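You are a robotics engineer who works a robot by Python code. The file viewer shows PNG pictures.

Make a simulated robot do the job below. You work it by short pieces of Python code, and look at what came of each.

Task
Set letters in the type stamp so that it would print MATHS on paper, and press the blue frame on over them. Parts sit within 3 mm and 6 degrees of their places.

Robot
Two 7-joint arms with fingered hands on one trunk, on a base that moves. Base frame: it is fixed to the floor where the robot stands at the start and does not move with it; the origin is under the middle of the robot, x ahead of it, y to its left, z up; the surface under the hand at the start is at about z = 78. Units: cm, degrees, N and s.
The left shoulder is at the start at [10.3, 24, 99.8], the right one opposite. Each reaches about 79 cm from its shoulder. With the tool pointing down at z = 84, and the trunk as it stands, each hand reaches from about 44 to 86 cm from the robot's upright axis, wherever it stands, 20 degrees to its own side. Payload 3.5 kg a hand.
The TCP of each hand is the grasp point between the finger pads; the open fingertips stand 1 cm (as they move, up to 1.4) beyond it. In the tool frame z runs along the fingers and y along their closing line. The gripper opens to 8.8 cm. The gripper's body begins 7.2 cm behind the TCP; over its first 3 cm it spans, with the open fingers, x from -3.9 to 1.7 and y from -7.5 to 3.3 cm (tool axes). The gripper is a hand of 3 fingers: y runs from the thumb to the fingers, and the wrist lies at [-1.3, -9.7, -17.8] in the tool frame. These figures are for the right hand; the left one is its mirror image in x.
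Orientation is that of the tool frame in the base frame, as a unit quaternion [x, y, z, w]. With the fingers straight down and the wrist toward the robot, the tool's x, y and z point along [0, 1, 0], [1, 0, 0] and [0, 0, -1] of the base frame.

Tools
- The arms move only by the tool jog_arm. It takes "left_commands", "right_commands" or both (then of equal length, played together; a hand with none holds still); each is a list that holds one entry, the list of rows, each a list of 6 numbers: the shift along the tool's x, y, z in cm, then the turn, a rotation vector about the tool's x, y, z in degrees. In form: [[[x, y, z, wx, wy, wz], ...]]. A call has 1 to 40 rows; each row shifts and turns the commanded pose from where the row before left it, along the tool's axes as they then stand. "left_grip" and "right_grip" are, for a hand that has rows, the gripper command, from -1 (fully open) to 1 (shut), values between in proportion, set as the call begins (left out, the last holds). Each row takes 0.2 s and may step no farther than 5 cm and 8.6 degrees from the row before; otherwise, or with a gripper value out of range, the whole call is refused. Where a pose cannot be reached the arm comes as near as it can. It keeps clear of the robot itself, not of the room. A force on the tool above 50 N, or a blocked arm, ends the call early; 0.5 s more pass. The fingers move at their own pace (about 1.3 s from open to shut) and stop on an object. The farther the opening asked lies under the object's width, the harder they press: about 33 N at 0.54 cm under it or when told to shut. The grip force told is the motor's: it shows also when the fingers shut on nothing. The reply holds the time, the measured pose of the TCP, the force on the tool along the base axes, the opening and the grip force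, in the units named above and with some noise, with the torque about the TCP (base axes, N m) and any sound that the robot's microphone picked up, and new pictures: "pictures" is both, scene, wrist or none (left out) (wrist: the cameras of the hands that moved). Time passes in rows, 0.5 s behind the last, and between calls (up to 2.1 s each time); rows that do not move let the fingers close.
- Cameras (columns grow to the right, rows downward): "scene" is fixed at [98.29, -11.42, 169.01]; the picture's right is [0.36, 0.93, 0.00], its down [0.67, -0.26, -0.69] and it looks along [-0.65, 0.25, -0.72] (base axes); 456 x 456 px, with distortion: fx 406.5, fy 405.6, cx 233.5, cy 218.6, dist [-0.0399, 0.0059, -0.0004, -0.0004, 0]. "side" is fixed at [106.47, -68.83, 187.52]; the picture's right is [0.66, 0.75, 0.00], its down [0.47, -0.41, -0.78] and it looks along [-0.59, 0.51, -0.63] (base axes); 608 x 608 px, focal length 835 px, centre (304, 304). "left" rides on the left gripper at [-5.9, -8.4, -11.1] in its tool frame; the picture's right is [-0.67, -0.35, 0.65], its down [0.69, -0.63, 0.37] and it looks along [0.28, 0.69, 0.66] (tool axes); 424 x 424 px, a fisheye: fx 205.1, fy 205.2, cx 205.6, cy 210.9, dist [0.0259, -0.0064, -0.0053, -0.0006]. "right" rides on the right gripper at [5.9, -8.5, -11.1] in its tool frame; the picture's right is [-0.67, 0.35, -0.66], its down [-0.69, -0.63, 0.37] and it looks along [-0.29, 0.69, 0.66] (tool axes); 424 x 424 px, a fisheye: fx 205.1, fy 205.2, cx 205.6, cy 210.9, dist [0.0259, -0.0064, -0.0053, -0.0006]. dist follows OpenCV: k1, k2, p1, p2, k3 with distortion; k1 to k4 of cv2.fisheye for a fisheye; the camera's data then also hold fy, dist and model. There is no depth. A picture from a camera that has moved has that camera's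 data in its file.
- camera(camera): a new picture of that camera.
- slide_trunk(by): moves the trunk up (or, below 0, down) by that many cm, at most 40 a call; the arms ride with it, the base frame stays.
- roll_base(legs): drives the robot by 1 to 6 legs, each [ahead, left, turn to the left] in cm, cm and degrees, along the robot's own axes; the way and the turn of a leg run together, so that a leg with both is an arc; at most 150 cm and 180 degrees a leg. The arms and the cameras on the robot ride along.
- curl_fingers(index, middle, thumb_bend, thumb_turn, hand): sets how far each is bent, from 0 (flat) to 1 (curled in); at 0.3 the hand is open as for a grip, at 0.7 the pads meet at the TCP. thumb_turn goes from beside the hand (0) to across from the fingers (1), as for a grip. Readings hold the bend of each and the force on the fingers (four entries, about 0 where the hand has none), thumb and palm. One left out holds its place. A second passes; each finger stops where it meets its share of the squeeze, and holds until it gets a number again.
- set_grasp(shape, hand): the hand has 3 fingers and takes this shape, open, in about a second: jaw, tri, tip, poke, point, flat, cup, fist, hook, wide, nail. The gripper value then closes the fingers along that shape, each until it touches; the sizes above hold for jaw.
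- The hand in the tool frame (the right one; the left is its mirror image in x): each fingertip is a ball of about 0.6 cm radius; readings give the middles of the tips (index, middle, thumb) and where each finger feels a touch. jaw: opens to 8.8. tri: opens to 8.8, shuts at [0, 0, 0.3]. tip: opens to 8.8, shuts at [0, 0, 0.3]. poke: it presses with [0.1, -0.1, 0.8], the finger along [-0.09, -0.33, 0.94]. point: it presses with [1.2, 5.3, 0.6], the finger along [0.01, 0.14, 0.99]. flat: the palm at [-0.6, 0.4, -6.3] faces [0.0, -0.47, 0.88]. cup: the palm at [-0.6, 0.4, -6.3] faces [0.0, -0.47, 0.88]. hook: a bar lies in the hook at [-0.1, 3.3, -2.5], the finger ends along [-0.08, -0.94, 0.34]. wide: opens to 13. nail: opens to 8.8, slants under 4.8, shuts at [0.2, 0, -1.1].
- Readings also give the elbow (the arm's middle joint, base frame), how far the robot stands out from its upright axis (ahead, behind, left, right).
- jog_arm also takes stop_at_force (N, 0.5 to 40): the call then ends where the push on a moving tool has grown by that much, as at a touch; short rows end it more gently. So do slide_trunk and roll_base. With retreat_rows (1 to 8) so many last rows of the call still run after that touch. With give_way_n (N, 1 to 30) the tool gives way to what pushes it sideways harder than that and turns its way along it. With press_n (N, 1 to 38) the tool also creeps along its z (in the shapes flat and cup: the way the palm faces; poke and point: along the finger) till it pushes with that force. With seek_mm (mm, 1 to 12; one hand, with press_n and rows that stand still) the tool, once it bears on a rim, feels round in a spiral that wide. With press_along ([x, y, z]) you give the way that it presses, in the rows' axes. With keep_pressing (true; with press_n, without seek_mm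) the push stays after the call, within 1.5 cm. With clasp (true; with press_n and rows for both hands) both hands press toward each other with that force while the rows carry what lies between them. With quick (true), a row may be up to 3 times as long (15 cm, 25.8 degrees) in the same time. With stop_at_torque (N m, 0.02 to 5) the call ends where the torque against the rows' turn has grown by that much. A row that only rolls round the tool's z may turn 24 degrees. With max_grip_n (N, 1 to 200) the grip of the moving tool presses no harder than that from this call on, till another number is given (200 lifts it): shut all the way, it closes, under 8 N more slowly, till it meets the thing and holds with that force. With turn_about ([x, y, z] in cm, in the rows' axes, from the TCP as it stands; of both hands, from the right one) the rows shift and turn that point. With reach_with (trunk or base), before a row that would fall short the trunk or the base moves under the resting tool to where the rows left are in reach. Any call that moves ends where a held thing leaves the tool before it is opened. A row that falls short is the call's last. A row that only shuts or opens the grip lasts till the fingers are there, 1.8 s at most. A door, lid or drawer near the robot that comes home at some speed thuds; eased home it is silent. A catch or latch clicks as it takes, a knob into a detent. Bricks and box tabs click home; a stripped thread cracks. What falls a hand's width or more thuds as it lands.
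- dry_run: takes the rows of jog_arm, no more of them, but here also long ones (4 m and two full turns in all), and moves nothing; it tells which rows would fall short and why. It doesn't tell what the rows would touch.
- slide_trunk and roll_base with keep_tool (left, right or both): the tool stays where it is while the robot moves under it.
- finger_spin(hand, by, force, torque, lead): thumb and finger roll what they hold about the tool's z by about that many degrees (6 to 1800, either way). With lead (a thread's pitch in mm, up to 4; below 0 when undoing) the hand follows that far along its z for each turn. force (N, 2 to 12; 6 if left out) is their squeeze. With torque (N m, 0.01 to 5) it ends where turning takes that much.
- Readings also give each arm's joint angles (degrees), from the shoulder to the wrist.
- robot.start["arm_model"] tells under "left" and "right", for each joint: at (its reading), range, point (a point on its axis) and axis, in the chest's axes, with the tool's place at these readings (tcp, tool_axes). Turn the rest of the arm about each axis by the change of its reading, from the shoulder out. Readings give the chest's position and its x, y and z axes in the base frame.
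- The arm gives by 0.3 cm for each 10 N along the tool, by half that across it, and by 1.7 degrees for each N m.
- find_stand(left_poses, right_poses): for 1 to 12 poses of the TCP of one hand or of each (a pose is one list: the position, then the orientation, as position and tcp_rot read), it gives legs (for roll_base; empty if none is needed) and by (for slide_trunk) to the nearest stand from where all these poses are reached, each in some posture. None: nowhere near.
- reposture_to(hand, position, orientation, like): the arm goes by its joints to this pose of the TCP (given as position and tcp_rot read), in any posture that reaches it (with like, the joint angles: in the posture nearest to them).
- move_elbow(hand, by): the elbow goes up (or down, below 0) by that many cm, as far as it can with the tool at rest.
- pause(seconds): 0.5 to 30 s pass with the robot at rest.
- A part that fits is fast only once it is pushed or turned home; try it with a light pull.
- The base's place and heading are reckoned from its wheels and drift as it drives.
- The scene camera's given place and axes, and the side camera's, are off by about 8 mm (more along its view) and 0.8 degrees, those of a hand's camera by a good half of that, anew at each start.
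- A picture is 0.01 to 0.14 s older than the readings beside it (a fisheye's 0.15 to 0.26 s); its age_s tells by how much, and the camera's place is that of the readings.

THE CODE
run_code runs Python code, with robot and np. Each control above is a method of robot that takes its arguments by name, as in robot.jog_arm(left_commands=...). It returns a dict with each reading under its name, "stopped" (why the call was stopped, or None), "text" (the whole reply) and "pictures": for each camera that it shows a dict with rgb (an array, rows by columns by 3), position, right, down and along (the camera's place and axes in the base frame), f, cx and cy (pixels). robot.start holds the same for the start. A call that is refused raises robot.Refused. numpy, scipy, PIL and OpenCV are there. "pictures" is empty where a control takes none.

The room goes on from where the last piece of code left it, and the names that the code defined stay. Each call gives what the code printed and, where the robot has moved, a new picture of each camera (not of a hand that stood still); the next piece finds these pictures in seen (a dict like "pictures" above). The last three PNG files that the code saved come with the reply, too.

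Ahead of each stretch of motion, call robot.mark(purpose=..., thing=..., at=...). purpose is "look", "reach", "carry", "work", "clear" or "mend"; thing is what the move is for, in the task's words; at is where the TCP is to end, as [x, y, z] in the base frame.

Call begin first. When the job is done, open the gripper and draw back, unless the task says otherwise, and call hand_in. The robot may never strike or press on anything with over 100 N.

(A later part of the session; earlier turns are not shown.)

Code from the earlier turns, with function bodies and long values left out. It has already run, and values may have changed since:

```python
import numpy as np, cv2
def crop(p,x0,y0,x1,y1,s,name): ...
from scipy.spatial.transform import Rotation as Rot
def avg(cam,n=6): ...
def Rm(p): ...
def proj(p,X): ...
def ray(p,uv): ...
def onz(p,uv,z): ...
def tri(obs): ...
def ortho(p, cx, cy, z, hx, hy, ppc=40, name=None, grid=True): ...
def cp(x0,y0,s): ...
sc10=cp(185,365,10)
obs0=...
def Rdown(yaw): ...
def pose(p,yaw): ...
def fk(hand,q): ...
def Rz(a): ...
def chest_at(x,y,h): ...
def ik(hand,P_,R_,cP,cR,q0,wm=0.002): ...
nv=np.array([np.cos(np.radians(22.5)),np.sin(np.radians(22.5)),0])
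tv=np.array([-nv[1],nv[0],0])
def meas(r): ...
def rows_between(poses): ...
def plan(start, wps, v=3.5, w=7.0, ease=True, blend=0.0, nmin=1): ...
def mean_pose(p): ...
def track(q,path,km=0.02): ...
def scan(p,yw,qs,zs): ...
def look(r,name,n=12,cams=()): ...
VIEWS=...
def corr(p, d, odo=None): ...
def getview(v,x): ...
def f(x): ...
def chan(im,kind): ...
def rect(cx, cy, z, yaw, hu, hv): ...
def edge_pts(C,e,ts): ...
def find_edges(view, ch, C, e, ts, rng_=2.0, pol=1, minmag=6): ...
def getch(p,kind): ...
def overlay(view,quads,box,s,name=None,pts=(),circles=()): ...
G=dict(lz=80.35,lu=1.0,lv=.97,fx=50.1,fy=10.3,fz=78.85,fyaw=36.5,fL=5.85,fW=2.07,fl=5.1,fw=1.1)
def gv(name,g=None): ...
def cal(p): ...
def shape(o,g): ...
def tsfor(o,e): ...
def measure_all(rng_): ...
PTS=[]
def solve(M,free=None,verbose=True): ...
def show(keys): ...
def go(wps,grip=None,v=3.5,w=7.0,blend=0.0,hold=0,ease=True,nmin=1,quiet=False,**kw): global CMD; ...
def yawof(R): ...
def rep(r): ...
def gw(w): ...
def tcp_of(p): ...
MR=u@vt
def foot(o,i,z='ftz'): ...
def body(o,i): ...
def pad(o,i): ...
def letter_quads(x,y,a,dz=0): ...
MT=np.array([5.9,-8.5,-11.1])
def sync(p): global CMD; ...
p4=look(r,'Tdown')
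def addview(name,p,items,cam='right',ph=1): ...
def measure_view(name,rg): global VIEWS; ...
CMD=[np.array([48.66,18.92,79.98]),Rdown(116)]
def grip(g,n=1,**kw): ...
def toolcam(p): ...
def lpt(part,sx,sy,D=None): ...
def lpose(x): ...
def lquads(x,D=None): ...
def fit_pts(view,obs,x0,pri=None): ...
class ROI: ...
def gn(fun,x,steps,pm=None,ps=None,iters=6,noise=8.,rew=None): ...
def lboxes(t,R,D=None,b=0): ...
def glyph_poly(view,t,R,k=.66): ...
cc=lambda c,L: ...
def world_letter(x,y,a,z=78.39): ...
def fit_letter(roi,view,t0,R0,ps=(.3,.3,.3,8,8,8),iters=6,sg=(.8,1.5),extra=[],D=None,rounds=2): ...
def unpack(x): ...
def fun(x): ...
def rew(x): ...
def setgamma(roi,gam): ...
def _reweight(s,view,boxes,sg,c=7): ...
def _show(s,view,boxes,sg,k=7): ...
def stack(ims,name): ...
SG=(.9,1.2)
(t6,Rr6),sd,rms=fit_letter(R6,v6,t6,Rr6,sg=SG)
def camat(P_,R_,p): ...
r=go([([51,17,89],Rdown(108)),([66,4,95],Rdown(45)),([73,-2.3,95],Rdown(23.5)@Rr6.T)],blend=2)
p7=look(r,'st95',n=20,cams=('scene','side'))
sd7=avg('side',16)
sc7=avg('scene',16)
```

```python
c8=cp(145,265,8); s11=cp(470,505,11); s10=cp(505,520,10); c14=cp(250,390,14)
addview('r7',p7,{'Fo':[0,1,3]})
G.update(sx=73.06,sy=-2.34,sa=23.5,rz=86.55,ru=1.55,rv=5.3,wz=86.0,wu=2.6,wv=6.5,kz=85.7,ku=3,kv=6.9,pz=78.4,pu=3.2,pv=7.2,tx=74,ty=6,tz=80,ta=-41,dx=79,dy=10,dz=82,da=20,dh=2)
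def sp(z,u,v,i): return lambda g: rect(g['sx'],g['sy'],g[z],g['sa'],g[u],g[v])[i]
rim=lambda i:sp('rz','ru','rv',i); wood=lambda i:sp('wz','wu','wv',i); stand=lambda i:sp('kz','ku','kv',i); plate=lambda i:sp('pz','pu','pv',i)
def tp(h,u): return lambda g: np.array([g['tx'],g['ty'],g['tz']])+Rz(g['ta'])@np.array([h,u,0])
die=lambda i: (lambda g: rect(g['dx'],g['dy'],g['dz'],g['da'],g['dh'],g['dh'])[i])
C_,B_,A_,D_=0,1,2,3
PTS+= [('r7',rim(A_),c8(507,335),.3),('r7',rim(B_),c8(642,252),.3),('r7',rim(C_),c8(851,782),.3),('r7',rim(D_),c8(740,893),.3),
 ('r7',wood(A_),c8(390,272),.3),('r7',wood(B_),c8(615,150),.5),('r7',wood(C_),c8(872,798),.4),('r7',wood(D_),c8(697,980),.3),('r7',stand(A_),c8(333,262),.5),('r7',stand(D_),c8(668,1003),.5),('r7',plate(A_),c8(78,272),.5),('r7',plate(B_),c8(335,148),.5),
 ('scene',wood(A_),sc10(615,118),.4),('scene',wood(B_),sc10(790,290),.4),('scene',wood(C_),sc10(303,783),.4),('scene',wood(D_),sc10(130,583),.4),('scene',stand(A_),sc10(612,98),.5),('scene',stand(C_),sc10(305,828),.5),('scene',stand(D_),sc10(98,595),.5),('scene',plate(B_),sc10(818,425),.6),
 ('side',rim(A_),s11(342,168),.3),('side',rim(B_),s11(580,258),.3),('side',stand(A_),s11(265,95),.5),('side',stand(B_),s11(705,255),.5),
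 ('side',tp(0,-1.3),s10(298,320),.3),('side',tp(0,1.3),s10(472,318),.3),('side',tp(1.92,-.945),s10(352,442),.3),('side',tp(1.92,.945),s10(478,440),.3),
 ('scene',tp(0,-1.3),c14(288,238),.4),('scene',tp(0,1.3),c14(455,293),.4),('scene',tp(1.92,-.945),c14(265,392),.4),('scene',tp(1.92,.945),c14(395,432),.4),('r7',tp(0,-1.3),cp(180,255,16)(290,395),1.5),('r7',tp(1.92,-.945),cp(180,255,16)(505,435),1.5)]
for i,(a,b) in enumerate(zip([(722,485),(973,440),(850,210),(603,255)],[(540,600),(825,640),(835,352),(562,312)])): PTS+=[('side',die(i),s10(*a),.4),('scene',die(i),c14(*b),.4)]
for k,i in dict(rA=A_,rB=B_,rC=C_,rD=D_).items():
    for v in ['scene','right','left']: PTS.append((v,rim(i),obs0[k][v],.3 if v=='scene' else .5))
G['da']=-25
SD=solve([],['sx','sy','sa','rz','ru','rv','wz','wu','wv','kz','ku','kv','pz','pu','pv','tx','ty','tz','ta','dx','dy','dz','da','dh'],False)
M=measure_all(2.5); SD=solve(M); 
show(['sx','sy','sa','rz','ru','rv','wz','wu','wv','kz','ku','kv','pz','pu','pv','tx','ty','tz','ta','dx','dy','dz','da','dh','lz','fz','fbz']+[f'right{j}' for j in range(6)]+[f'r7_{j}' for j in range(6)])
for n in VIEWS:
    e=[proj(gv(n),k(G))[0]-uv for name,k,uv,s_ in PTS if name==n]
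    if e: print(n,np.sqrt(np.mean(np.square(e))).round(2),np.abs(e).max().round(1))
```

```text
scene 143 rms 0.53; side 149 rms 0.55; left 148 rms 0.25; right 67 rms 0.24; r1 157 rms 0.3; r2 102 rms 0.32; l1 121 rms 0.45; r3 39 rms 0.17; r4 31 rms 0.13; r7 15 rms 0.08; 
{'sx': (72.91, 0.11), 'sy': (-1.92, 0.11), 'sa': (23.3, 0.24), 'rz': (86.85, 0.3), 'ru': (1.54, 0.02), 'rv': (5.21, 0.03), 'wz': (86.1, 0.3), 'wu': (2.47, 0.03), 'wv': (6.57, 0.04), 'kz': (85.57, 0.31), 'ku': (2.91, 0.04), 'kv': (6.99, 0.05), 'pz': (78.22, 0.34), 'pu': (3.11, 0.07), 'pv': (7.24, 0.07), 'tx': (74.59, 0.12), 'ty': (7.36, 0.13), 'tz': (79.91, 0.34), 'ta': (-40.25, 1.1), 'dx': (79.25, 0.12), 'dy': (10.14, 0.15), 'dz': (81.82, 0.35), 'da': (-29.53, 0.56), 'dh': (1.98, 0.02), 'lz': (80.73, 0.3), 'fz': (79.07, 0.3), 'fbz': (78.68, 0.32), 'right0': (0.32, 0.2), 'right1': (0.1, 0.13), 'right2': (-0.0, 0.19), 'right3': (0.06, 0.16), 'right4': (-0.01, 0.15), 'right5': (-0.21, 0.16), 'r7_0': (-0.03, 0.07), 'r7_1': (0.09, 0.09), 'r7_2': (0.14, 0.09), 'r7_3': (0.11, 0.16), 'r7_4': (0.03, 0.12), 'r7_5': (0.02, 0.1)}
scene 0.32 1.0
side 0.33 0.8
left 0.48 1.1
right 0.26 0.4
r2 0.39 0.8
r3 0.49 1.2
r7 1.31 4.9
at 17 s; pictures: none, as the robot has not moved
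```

```python
for nm,uv in dict(june1=(383,392),june2=(408,426),oct1=(411,312),oct2=(430,292),sep=(424,342),die8=(374,250)).items():
    X=onz(gv('scene'),[uv],79)[0]; print(nm,X.round(1),'n,t',round(X@nv,1),round(X@tv,1))
for name,k,uv,s_ in PTS:
    if name=='r7': print((proj(gv(name),k(G))[0]-uv).round(1),end=' ')
print()
def Rlean(yaw,lean):  # lean>0: the hand's body leans to tool +x (left)
    return Rdown(yaw)@Rot.from_euler('y',-lean,degrees=True).as_matrix()
print('check',-Rlean(0,45)[:,2])
Tc=np.array([G['tx'],G['ty'],78.95])+Rz(G['ta'])@[1.05,0,0]; print(Tc)
cP=np.array(r['chest position']); cR=np.array(r['chest axes']).T
def trial(seq,show_=True):
    q=np.array(r['right_joint angles']); prev=CMD; rows=[]
    for nm,p,R in seq:
        pth=plan(prev,[(np.array(p,float),R)],v=5,w=12,ease=False); o=track(q,pth); q=o[-1][0]
        rows+=rows_between([prev,pth[-1]]); prev=pth[-1]
        if show_: print(nm,q.round(0),round(max(x[1] for x in o),2),o[-1][2].round(0))
    print(robot.dry_run(right_commands=[rows])['text'])
for psi,Pn in [(10,[68,19,79.3]),(30,[68,19,79.3])]:
    Pn=np.array(Pn); up=np.array([0,0,1.])
    seq=[('over',Tc+up*12,Rlean(-40,8)),('T',Tc+up*.3,Rlean(-40,8)),('lift',Tc+up*4,Rlean(-40,8)),('out',[71,14,83],Rlean(0,8)),('down',Pn,Rlean(psi+90,8)),('up',Pn+up*4,Rlean(psi+90,8)),
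     ('l45',Pn+up*3,Rlean(psi,45)),('l45',Pn,Rlean(psi,45)),('0',Pn+up,Rlean(psi,0)),('r45',Pn+up*.3,Rlean(psi,-45)),('std',Pn+up*3,Rlean(psi,0))]
    trial(seq)
```

```text
june1 [79.4 30.9 79. ] n,t 85.2 -1.9
june2 [87.3 31.7 79. ] n,t 92.8 -4.1
oct1 [65.2 49.  79. ] n,t 79.0 20.3
oct2 [62.1 57.3 79. ] n,t 79.3 29.2
sep [73.  46.8 79. ] n,t 85.4 15.3
die8 [44.8 51.6 79. ] n,t 61.2 30.5
[-0.1 -0.2] [-0.1 -0.9] [-0.  -0.4] [0.3 0.2] [0.2 0.5] [-0.2 -0.2] [-0.6  0.1] [ 0. -0.] [0.2 0.1] [-0.6  0.6] [-0.3 -0.2] [0.2 0.3] [-0.1  0.6] [-4.9  4.6] 
check [-0.          0.70710678  0.70710678]
[75.39409682  6.68034423 78.95      ]
over [ 129.   49. -112.   70.  125. -112.  139.] 0.01 [ 53. -10. 114.]
T [ 117.   45. -113.   71.  114. -101.  142.] 0.0 [ 55.  -9. 108.]
lift [ 121.   47. -112.   72.  117. -104.  141.] 0.0 [ 54.  -9. 110.]
out [ 120.   51. -104.   90.   95.  -89.  117.] 0.0 [ 54. -11. 110.]
down [ 95.  55. -76.  80. 122. -56. -26.] 0.0 [ 55. -16. 101.]
up [ 99.  57. -75.  81. 126. -60. -24.] 0.0 [ 55. -16. 103.]
l45 [ 121.   22. -110.   67.  109. -117.  106.] 0.0 [ 51.   3. 107.]
l45 [ 117.   20. -110.   65.  106. -115.  107.] 0.0 [ 51.   3. 105.]
0 [113.  50. -96.  94.  84. -81. 116.] 0.0 [ 55. -11. 107.]
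r45 [ 86.  66. -78. 105.  45. -37. 129.] 0.0 [ 54. -23.  99.]
std [113.  51. -93.  95.  86. -84. 115.] 0.0 [ 55. -12. 107.]
every row is in reach
right fingertips at the last pose, as now bent (base frame): [[57.3, 19.2, 81.8], [57.7, 18.3, 86.1], [56.5, 18.0, 82.1]]
over [ 129.   49. -112.   70.  125. -112.  139.] 0.01 [ 53. -10. 114.]
T [ 117.   45. -113.   71.  114. -101.  142.] 0.0 [ 55.  -9. 108.]
lift [ 121.   47. -112.   72.  117. -104.  141.] 0.0 [ 54.  -9. 110.]
out [ 120.   51. -104.   90.   95.  -89.  117.] 0.0 [ 54. -11. 110.]
down [ 93.  49. -69.  68. 138. -75. -49.] 0.0 [ 56. -14.  99.]
up [ 97.  51. -69.  69. 141. -78. -45.] 0.0 [ 56. -14. 101.]
l45 [ 113.   34.  -96.   86.   87. -115.   96.] 0.0 [ 54.  -3. 105.]
l45 [ 110.   32.  -98.   84.   84. -113.   97.] 0.0 [ 54.  -2. 103.]
0 [100.  54. -80.  96.  78. -75.  88.] 0.0 [ 56. -15. 102.]
r45 [ 77.  63. -63.  92.  96. -32.  57.] 0.0 [ 53. -23.  95.]
std [100.  55. -77.  97.  81. -78.  87.] 0.0 [ 56. -15. 103.]
every row is in reach
right fingertips at the last pose, as now bent (base frame): [[57.1, 19.2, 81.8], [57.9, 18.4, 86.1], [56.8, 17.9, 82.1]]
at 17 s; pictures: scene, side
```

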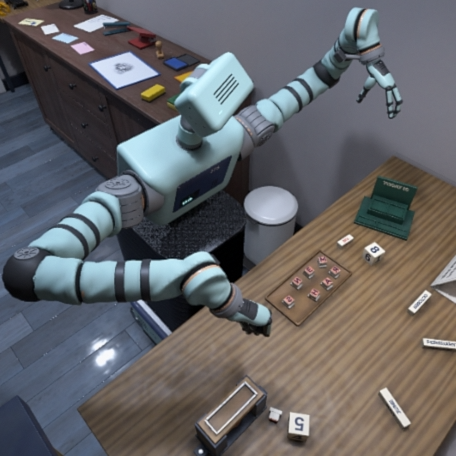

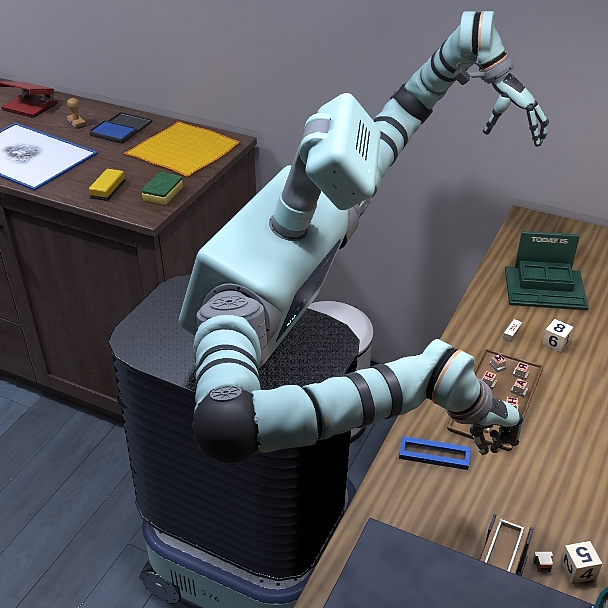

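```python
def go(wps,grip=None,v=3.5,w=7.0,blend=0.0,hold=0,ease=True,nmin=1,quiet=False,**kw):
    global CMD
    wps=[(np.array(p,float),Rdown(y) if np.isscalar(y) else y) for p,y in wps]
    path=plan(CMD,wps,v,w,ease,blend,nmin); rows=rows_between(path)+[[0.]*6]*hold
    a=dict(right_commands=[rows],**kw)
    if grip is not None: a['right_grip']=float(grip)
    r=robot.jog_arm(**a)
    if r['stopped'] or 'press_n' in kw: CMD=list(meas(r))
    else: CMD=list(path[-1])
    if not quiet: rep(r)
    return r
Pa,Ra=meas(r); Pb,Rb=tcp_of(p7)
CMD=[(Pa+Pb)/2,Rot.from_matrix([Ra,Rb]).mean().as_matrix()]; print(CMD[0],yawof(CMD[1]))
for psi,Pn in [(15,[68,19,79.3])]:
    Pn=np.array(Pn); up=np.array([0,0,1.])
    seq=[('over',Tc+up*9,Rlean(-40,8)),('T',Tc+up*.3,Rlean(-40,8)),('lift',Tc+up*4,Rlean(-40,8)),('out',[71,14,83],Rlean(0,8)),('down',Pn,Rlean(psi+90,8)),('up',Pn+up*4,Rlean(psi+90,8)),
     ('l45',Pn+up*3,Rlean(psi,45)),('l45',Pn,Rlean(psi,45)),('0',Pn+up,Rlean(psi,0)),('r45',Pn+up*.3,Rlean(psi,-45)),('std',Pn+up*3,Rlean(psi,0))]
    trial(seq,False)
robot.mark(purpose="mend",thing="letter T",at=(Tc+up*.3).round(1).tolist())
r=robot.set_grasp(shape='jaw',hand='right'); rep(r)
R_=Rlean(-40,8)
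r=go([(Tc+0.2*R_[:,0]-R_[:,2]*9,R_)],grip=gw(3.7))
p8=look(r,'overT',n=16,cams=('side','scene')); p8['cmd']=[CMD[0].copy(),CMD[1].copy()]
print(tcp_of(p8)[0])
crop(p8,60,180,260,400,5,'a.png');
```

```text
[62.76691094  6.6627239  93.54530389] 58.64797952764049
every row is in reach
right fingertips at the last pose, as now bent (base frame): [[68.5, 19.2, 81.9], [67.9, 18.2, 86.2], [67.1, 18.8, 82.1]]
t 17.8 stopped None pos [62.71  6.64 93.56] cmd [62.77  6.66 93.55] yaw 58.7 z [-0.004  0.001 -1.   ] F [1.1, 0.9, -0.6] w 7.89 gf 0.0
   tips [[0.47, 4.39, 0.43], [-0.88, 4.64, 0.33], [-0.03, -4.81, 0.24]] ff [0.0, 0.1, 0.0, 0.0, 0.0, 0.0] q [120.2, 88.6, -89.1, 116.3, 113.4, -60.0, 36.6] el [48.03, -29.56, 112.49]
t 22.0 stopped None pos [76.23  7.89 87.91] cmd [76.33  7.79 87.83] yaw -40.2 z [-0.087 -0.106 -0.991] F [-0.4, -0.6, 1.2] w 3.7 gf 0.1
   tips [[0.54, 2.46, 0.34], [-0.83, 2.46, 0.27], [0.03, -2.5, 0.21]] ff [0.1, 0.0, 0.0, 0.1, 0.0, 0.0] q [126.9, 46.1, -114.2, 68.2, 123.0, -107.1, 137.8] el [53.28, -8.19, 113.0]
   >> right joints allow a turn about the tool's z of: [40.0, -150.0]
[76.51387429  7.9181029  87.75268416]
at 22 s; pictures: scene, right, side, a.png
```

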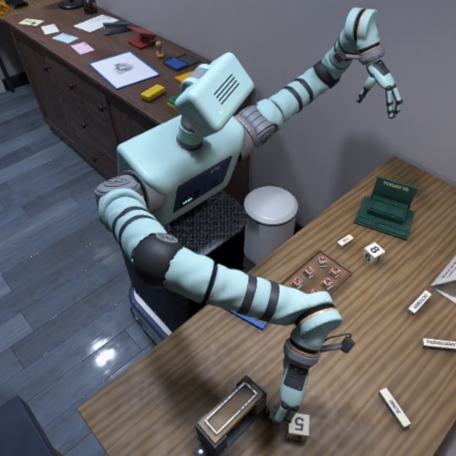

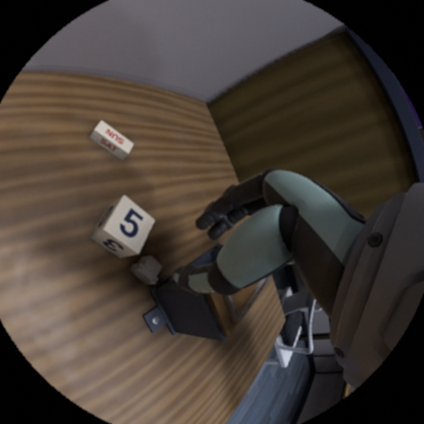

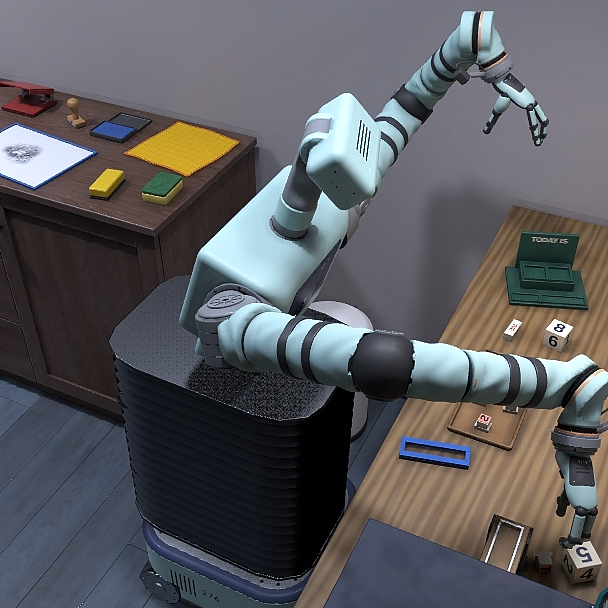

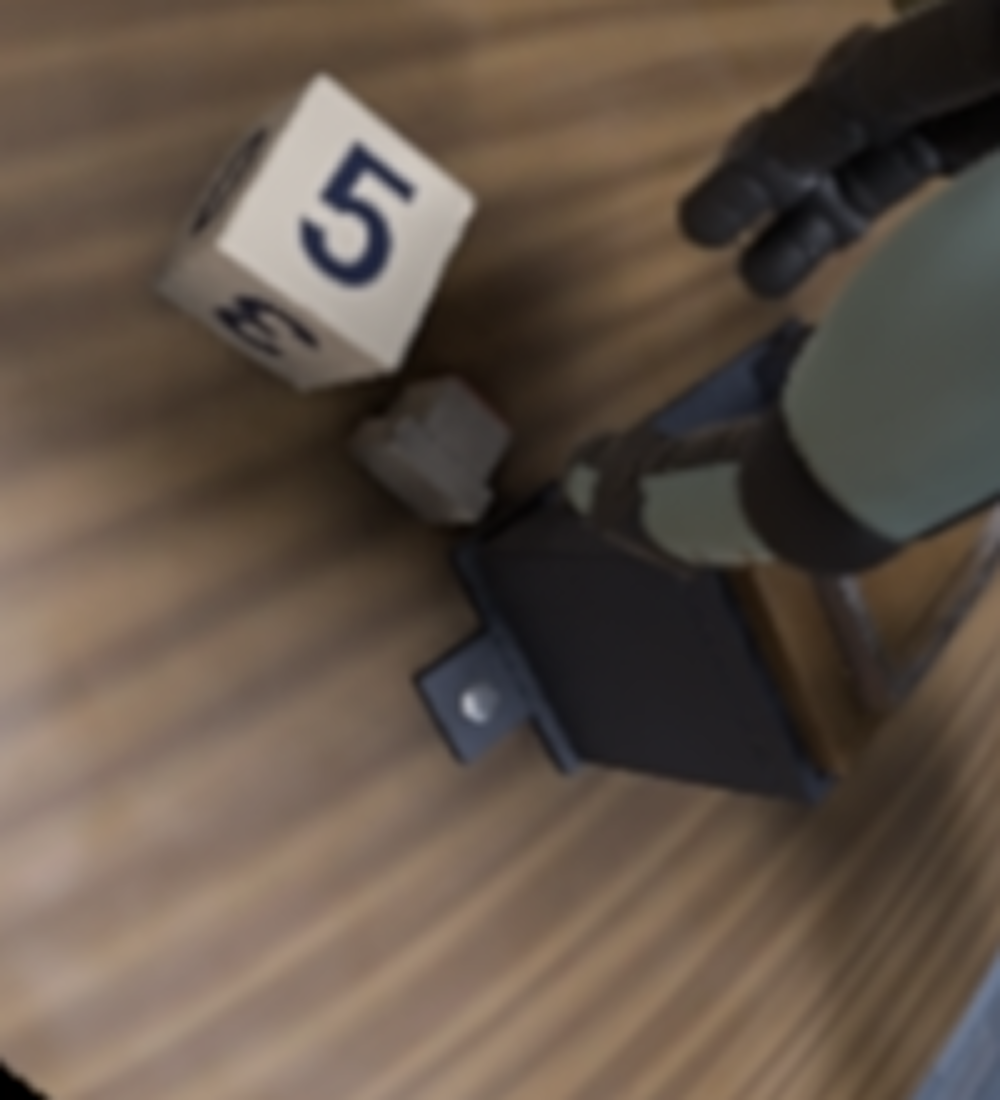

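```python
def bright(im,k=2.2): return np.clip(im.astype(float)*k,0,255).astype(np.uint8)
p8=look(r,'overT',n=30); p8['cmd']=[CMD[0].copy(),CMD[1].copy()]
def best_view(p,cmd=None,w=(.5,.25,.25)):
    Pr,Rr=meas(p['reading']); Pc,Rc=tcp_of(p); cmd=cmd or p.get('cmd')
    if cmd is None: cmd=[(Pr+Pc)/2,Rc]
    P_=w[0]*cmd[0]+w[1]*Pr+w[2]*Pc; R_=Rot.from_matrix([cmd[1],Rr,Rc]).mean([.2,.4,.4]).as_matrix()
    q=dict(p); q['position']=P_+R_@MT; q['right'],q['down'],q['along']=MR@R_.T; q['tcp']=(P_,R_); return q
p8b=best_view(p8); c5=cp(60,180,5)
addview('r8',p8b,{})
PTS[:]=[a for a in PTS if not(a[0]=='r7' and a[3]==1.5)]
PTS+=[('r8',die(1),c5(323,72),.3),('r8',die(0),c5(477,203),.3),('r8',die(3),c5(396,372),.3),('r8',die(2),c5(214,245),.3),
 ('r8',stand(A_),c5(822,795),.8),('r8',plate(A_),c5(570,772),.6),('r8',plate(B_),c5(455,552),.6),('r8',wood(A_),c5(848,770),.8),('r8',rim(A_),c5(885,705),.6)]
dieb=lambda i:(lambda g: rect(g['dx'],g['dy'],g['dz']-2*g['dh'],g['da'],g['dh'],g['dh'])[i])
PTS+=[('r8',dieb(2),c5(153,288),.6),('r8',dieb(3),c5(302,392),.5),('side',dieb(0),s10(675,640),.6),('side',dieb(3),s10(555,412),.6)]
SD=solve(M)
show(['sx','sy','sa','rz','ru','rv','wz','wu','wv','kz','ku','kv','pz','tx','ty','tz','ta','dx','dy','dz','da','dh','lz','fz','fbz']+[f'right{j}' for j in range(6)]+[f'r8_{j}' for j in range(6)])
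print([(proj(gv(name),k(G))[0]-uv).round(1).tolist() for name,k,uv,s_ in PTS if name=='r8'])
def lying(x,y,zc,a):
    f=Rz(a)@[1,0,0]; u=Rz(a)@[0,1,0]; z=-f; return np.array([x,y,zc]),np.stack([np.cross(u,z),u,z],1)
def wq(t,R): return lquads(np.r_[t,np.degrees(Rot.from_matrix(R).as_rotvec())])
v8=gv('r8'); v8b=dict(v8); v8b['rgb']=bright(v8['rgb'])
overlay(v8b,wq(*lying(G['tx'],G['ty'],G['tz']-1,G['ta'])),(120,245,175,295),18,'a.png'); crop(v8b,120,245,175,295,18,'b.png');
```

```text
scene 143 rms 0.53; side 149 rms 0.55; left 148 rms 0.25; right 67 rms 0.24; r1 157 rms 0.3; r2 102 rms 0.32; l1 121 rms 0.45; r3 39 rms 0.17; r4 31 rms 0.13; r7 15 rms 0.08; 
{'sx': (72.87, 0.09), 'sy': (-1.94, 0.09), 'sa': (23.27, 0.23), 'rz': (86.93, 0.29), 'ru': (1.54, 0.02), 'rv': (5.21, 0.03), 'wz': (86.19, 0.3), 'wu': (2.47, 0.03), 'wv': (6.55, 0.03), 'kz': (85.68, 0.3), 'ku': (2.91, 0.04), 'kv': (6.96, 0.05), 'pz': (78.29, 0.32), 'tx': (74.53, 0.1), 'ty': (7.35, 0.12), 'tz': (79.95, 0.34), 'ta': (-40.35, 1.12), 'dx': (79.22, 0.09), 'dy': (10.08, 0.1), 'dz': (81.97, 0.3), 'da': (-29.97, 0.36), 'dh': (1.99, 0.01), 'lz': (80.81, 0.29), 'fz': (79.16, 0.3), 'fbz': (78.76, 0.31), 'right0': (0.34, 0.2), 'right1': (0.06, 0.11), 'right2': (-0.05, 0.19), 'right3': (0.1, 0.14), 'right4': (-0.03, 0.13), 'right5': (-0.21, 0.15), 'r8_0': (-0.04, 0.09), 'r8_1': (-0.03, 0.08), 'r8_2': (-0.0, 0.09), 'r8_3': (-0.01, 0.14), 'r8_4': (0.03, 0.14), 'r8_5': (-0.01, 0.14)}
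[[-0.1, 0.4], [-0.2, -0.5], [-0.1, 0.0], [0.4, 0.0], [-0.5, 1.8], [-0.2, 0.1], [0.3, 0.0], [-0.6, 1.4], [2.0, -1.0], [-1.0, -0.5], [0.3, -0.0]]
at 22 s; pictures: a.png, b.png
```

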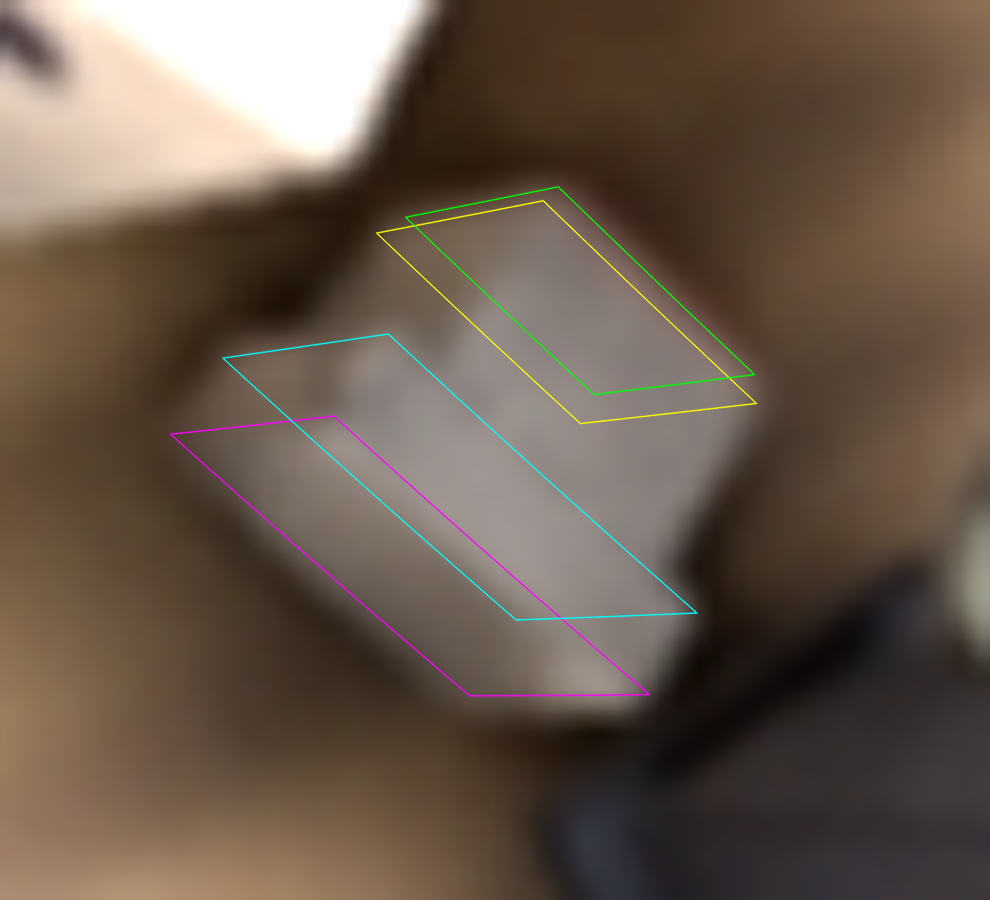

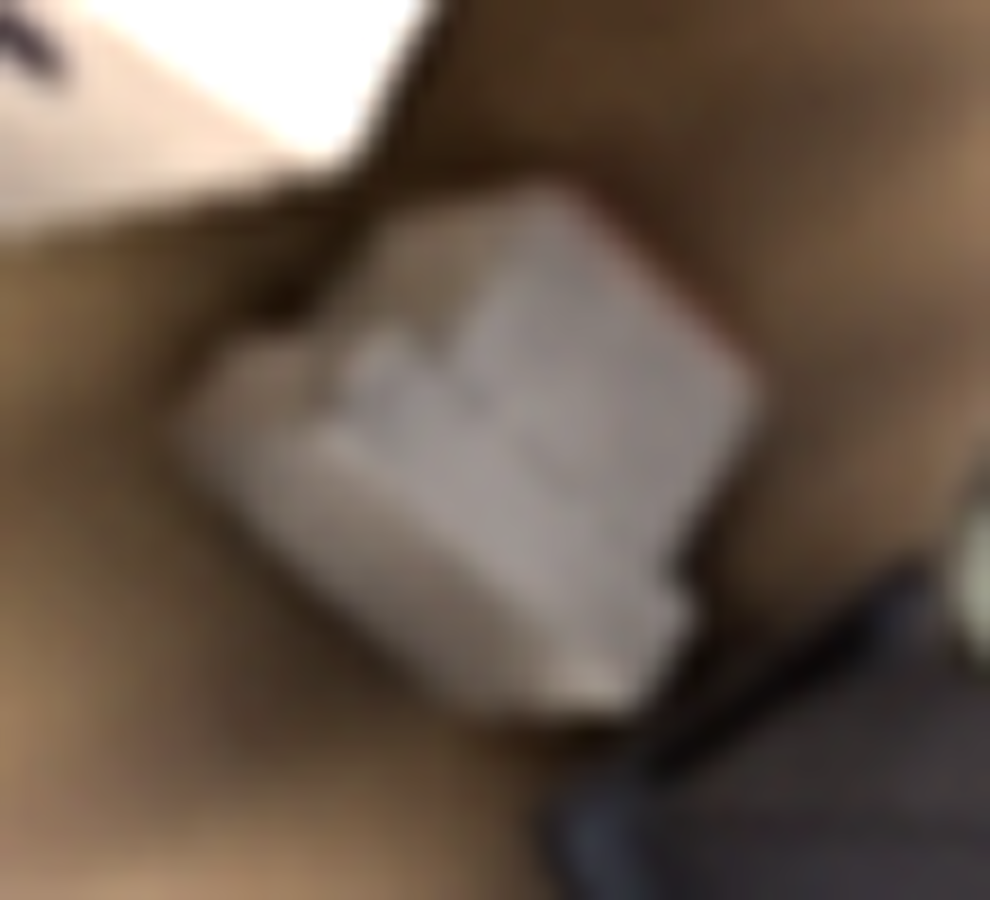

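```python
R8=ROI(p8,(124,249,168,290)); setgamma(R8,2.2)
def fit_planar(roi,view,mk,x0,ps=(.3,.3,4),extra=[],glyph=True):
    x=np.array(x0,float); bx=lambda x:lboxes(*mk(x))+extra
    for k in range(3):
        roi.prepare(view,bx(x),inner=[glyph_poly(view,*mk(x),.7)] if glyph else None)
        x,sd=gn(lambda x:roi.resid(view,bx(x),SG),x,[.025,.025,1.],x0,ps,6,rew=lambda x:roi.reweight(view,bx(x),SG))
    return x,sd,roi.reweight(view,bx(x),SG)
xT,sd,rms=fit_planar(R8,v8,lambda x:lying(x[0],x[1],78.97,x[2]),[G['tx'],G['ty'],G['ta']],glyph=False); print(xT,sd,rms)
im=overlay(toolcam(p8)|{'rgb':bright(p8['rgb'],2.5)},[],(165,195,245,300),10,'a.png',circles=[(np.array(t),.47) for t in p8['reading']['right_fingertips']])
im=overlay(toolcam(p4)|{'rgb':bright(p4['rgb'],1.8)},[],(165,195,245,300),10,'b.png',circles=[(np.array(t),.47) for t in p4['reading']['right_fingertips'][::2]])
```

```text
[ 74.50827383   7.37787026 -41.03086663] [0.02236665 0.0316063  1.04950742] 1.6827787104467582
at 22 s; pictures: a.png, b.png
```

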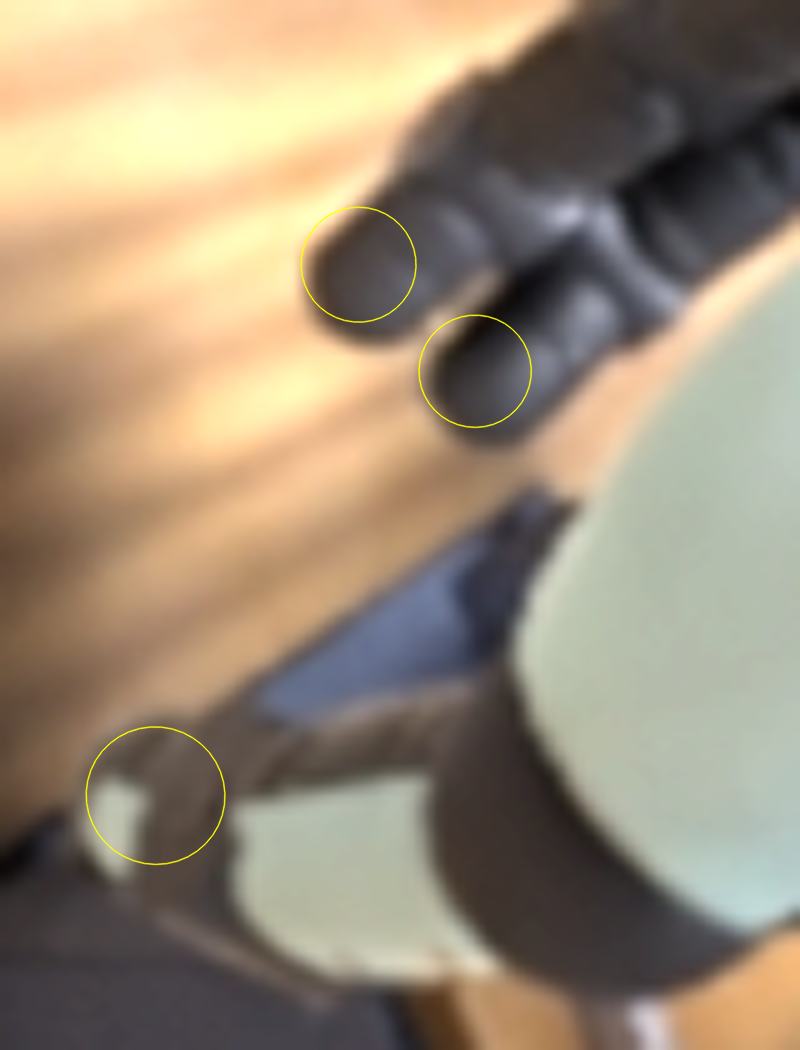

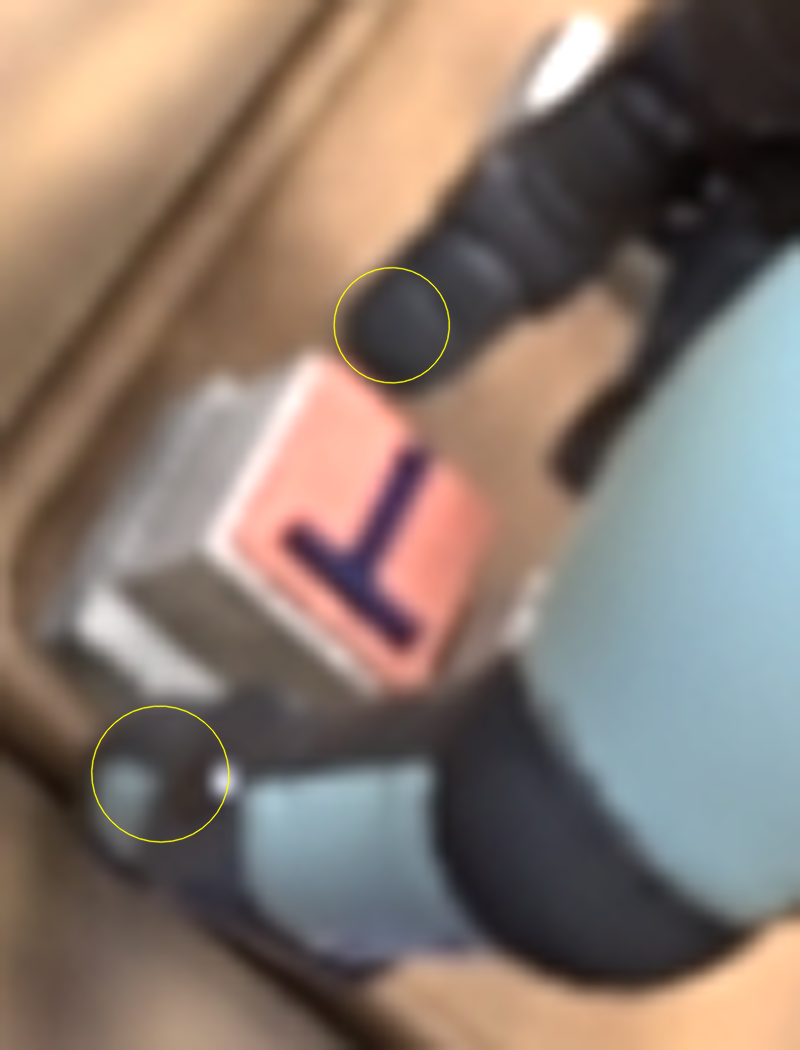

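```python
q=dict(p8); q['position']=MT.copy(); q['right'],q['down'],q['along']=MR
VIEWS['tool']=dict(p=q,cam='right',ph=1,items={})
ct=cp(165,195,10); const=lambda v:(lambda g:np.array(v))
PTS+=[('tool',const([.53,2.46,.33]),ct(368,288),.8),('tool',const([-.84,2.46,.29]),ct(490,392),.8),('tool',const([.04,2.2,.3]),ct(402,342),.8)]
SD=solve(M)
show(['sx','sy','sa','rz','wz','tx','ty','tz','ta','dx','dy','dz','lz','fz','fbz','Sx','Sy','Hx','Hy']+[f'right{j}' for j in range(6)]+[f'r8_{j}' for j in range(6)])
print([(proj(gv(name),k(G))[0]-uv).round(1).tolist() for name,k,uv,s_ in PTS if name=='tool'])
v8=gv('r8'); ZT=G['dz']-2*G['dh']; print('table',ZT)
xT,sd,rms=fit_planar(R8,v8,lambda x:lying(x[0],x[1],ZT+1,x[2]),[G['tx'],G['ty'],G['ta']],glyph=False); print(xT,sd,rms)
def tcp_from_view(v):
    # TCP pose implied by a corrected view
    tc=toolcam(v); R_=Rm(v).T@Rm(tc); return v['position']-R_@tc['position'],R_
print(tcp_from_view(v8)[0],CMD[0])
```

```text
scene 143 rms 0.53; side 149 rms 0.55; left 148 rms 0.25; right 67 rms 0.25; r1 157 rms 0.3; r2 102 rms 0.32; l1 121 rms 0.45; r3 39 rms 0.18; r4 31 rms 0.13; r7 15 rms 0.07; 
{'sx': (72.89, 0.09), 'sy': (-1.87, 0.09), 'sa': (23.36, 0.23), 'rz': (86.87, 0.12), 'wz': (86.14, 0.12), 'tx': (74.55, 0.1), 'ty': (7.42, 0.12), 'tz': (79.89, 0.21), 'ta': (-40.28, 1.13), 'dx': (79.25, 0.09), 'dy': (10.16, 0.09), 'dz': (81.92, 0.13), 'lz': (80.76, 0.11), 'fz': (79.11, 0.12), 'fbz': (78.7, 0.15), 'Sx': (51.64, 0.06), 'Sy': (21.16, 0.06), 'Hx': (52.13, 0.07), 'Hy': (28.2, 0.07), 'right0': (0.29, 0.06), 'right1': (-0.06, 0.06), 'right2': (-0.03, 0.1), 'right3': (0.13, 0.14), 'right4': (0.04, 0.13), 'right5': (-0.1, 0.14), 'r8_0': (-0.06, 0.09), 'r8_1': (0.04, 0.08), 'r8_2': (-0.03, 0.09), 'r8_3': (0.03, 0.14), 'r8_4': (0.04, 0.15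), 'r8_5': (-0.02, 0.14)}
[[0.1, -1.0], [-0.7, -0.6], [-0.2, -0.4]]
table 77.93482178868454
[ 74.53224937   7.47061527 -40.87851885] [0.02211916 0.03060124 1.02902484] 1.8086410519846923
[76.30687775  7.91226889 87.7844158 ] [76.32653194  7.79157712 87.834578  ]
at 22 s; pictures: none, as the robot has not moved
```

```python
R_=Rlean(-40.7,8); Tcon=np.array([xT[0],xT[1],ZT+1.15])+Rz(xT[2])@[1.05,0,0]
off=CMD[0]-tcp_from_view(v8)[0]; tgt=Tcon-R_@[-.15,0,.3]+off
r=go([(tgt-R_[:,2]*3,R_),(tgt,R_)],v=1.5,stop_at_force=5)
p9=look(r,'atT',n=24); p9['cmd']=[CMD[0].copy(),CMD[1].copy()]
v9=toolcam(p9); v9['rgb']=bright(p9['rgb'],2.)
tT,RT=lying(xT[0],xT[1],ZT+1,xT[2]); tt,Rt=R_.T@(tT-(tgt-off)),R_.T@RT
overlay(v9,wq(tt,Rt),(150,195,250,295),10,'a.png');
```

```text
t 25.8 stopped None pos [75.44  6.74 79.34] cmd [75.47  6.81 79.41] yaw -40.7 z [-0.087 -0.106 -0.991] F [0.1, -0.1, -0.1] w 3.7 gf 0.0
   tips [[0.54, 2.46, 0.34], [-0.83, 2.46, 0.27], [0.03, -2.5, 0.21]] ff [0.1, 0.1, 0.0, 0.1, 0.1, 0.0] q [119.5, 45.6, -115.6, 72.7, 115.0, -99.1, 142.5] el [54.39, -8.5, 109.24]
   >> right joints allow a turn about the tool's z of: [40.0, -150.0]
at 26 s; pictures: scene, right, side, a.png
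```

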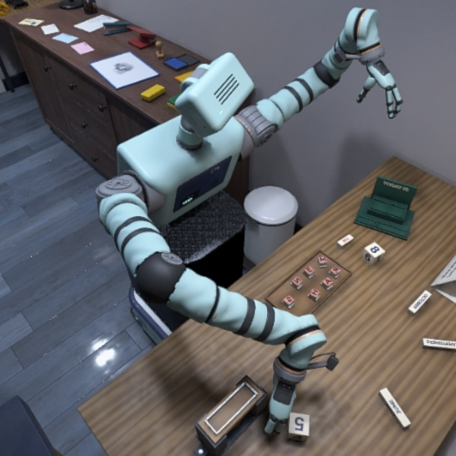

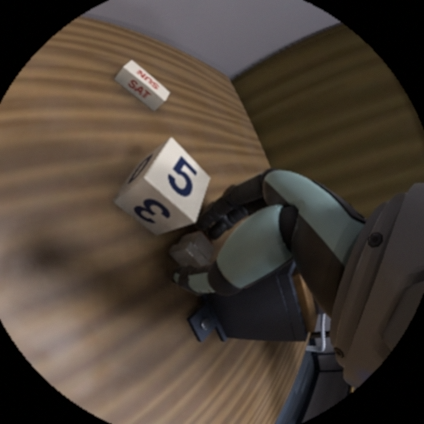

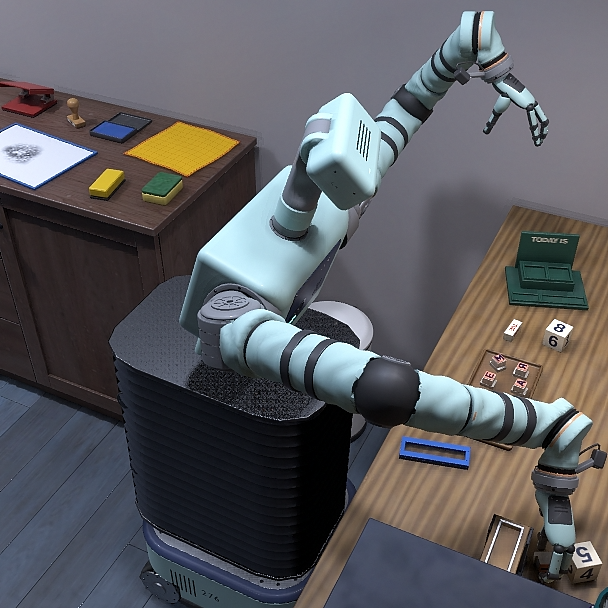

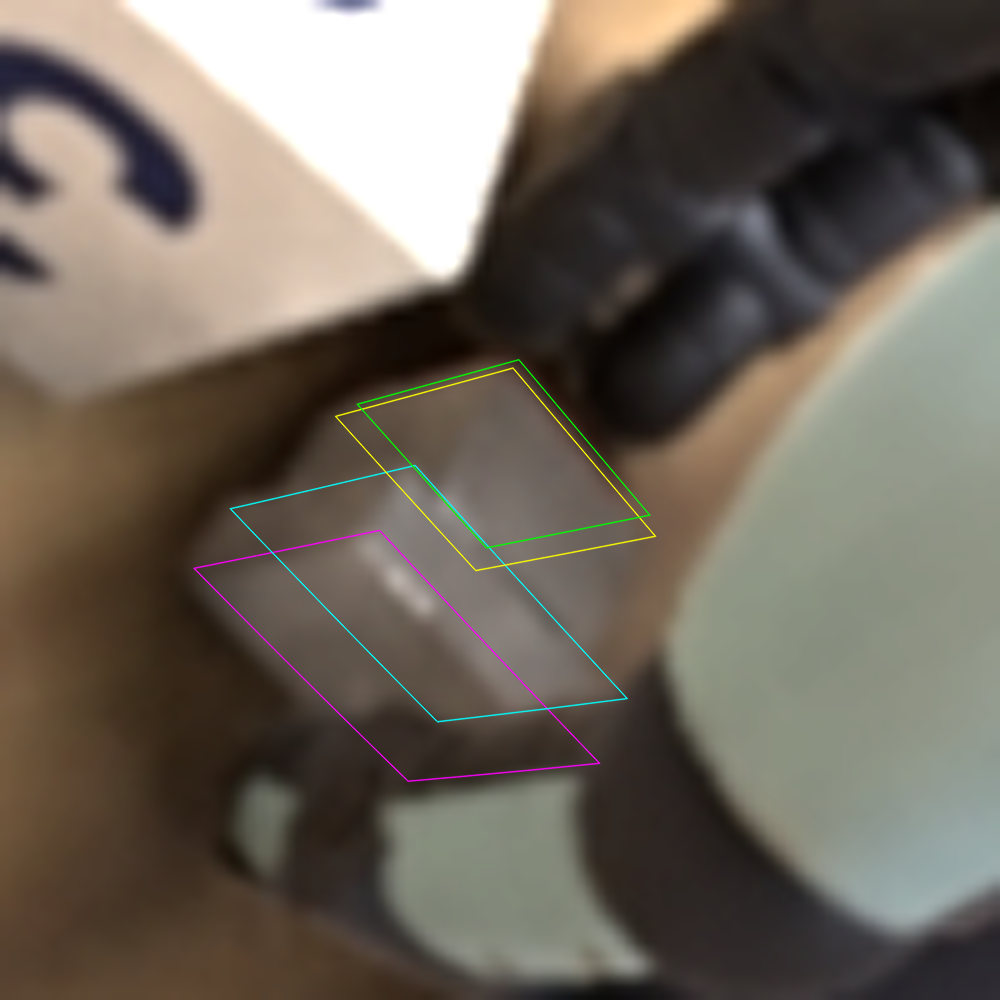

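```python
r=grip(1,n=2,max_grip_n=7)
p10=look(r,'T_g',n=16)
v=toolcam(p10); v['rgb']=bright(p10['rgb'],2.); overlay(v,wq(tt,Rt),(150,195,250,295),10,'a.png');
```

```text
t 27.3 stopped None pos [75.43  6.76 79.34] cmd [75.47  6.81 79.41] yaw -40.7 z [-0.087 -0.106 -0.991] F [0.3, -0.1, -1.3] w 2.08 gf 6.4
   tips [[0.55, 1.5, 0.38], [-0.88, 1.55, 0.29], [0.03, -1.64, 0.2]] ff [4.9, 1.6, 0.0, 0.0, 6.6, 0.1] q [119.5, 45.6, -115.6, 72.7, 115.1, -99.1, 142.5] el [54.39, -8.5, 109.24]
   >> right_mean force: [-0.11, -0.14, 0.25]
   >> right_touch: [[0.54, 1.03, 0.35], [-0.83, 1.14, 0.38], [-0.01, -1.31, 0.23]]
   >> right joints allow a turn about the tool's z of: [40.0, -150.0]
at 27 s; pictures: scene, right, side, a.png
```

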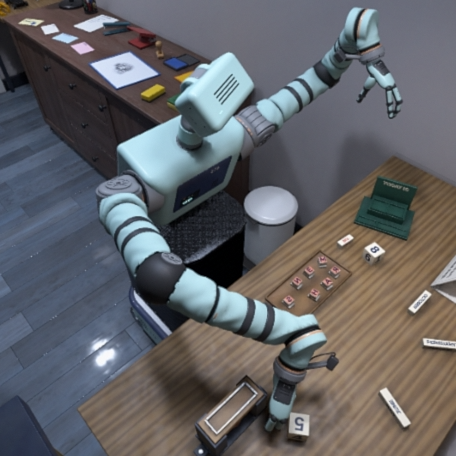

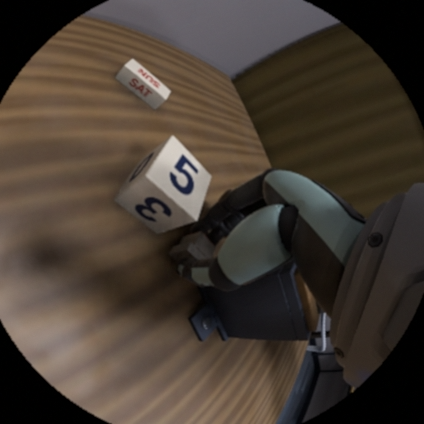

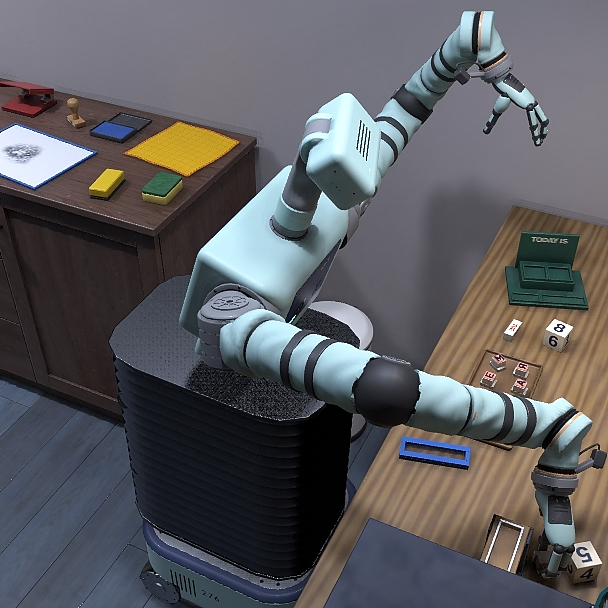

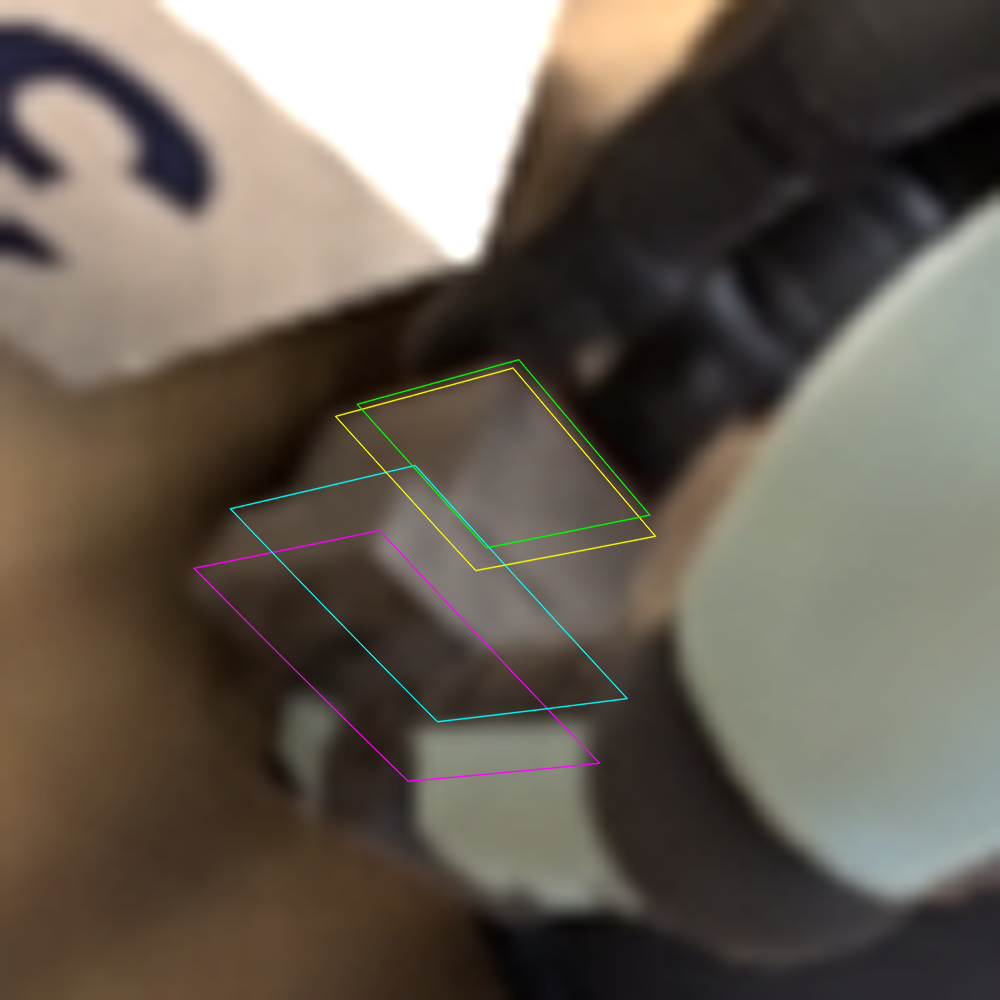

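```python
r=go([(CMD[0]-CMD[1][:,2]*4,CMD[1])],v=1.2)
p11=look(r,'T_l',n=16)
v=toolcam(p11); v['rgb']=bright(p11['rgb'],1.6); overlay(v,wq(tt,Rt),(150,195,250,295),10,'a.png');
crop(np.concatenate([p9['rgb'][40:350,80:280],p10['rgb'][40:350,80:280],np.clip(128+2*(p10['rgb'].astype(int)-p9['rgb']),0,255).astype(np.uint8)[40:350,80:280]],1),0,0,600,310,2,'b.png');
```

```text
t 28.6 stopped None pos [75.79  7.1  83.38] cmd [75.83  7.23 83.37] yaw -40.7 z [-0.086 -0.105 -0.991] F [0.9, 0.0, 0.2] w 2.05 gf 6.9
   tips [[0.55, 1.5, 0.38], [-0.88, 1.55, 0.29], [0.03, -1.64, 0.2]] ff [5.0, 1.7, 0.0, 0.0, 6.5, 0.1] q [123.0, 46.3, -114.6, 71.3, 118.8, -103.2, 140.8] el [54.17, -8.61, 110.78]
   >> right_touch: [[0.49, 1.07, 0.33], [-0.94, 1.06, 0.34], [-0.02, -1.17, 0.23]]
   >> right joints allow a turn about the tool's z of: [40.0, -150.0]
at 29 s; pictures: scene, right, side, a.png, b.png
```

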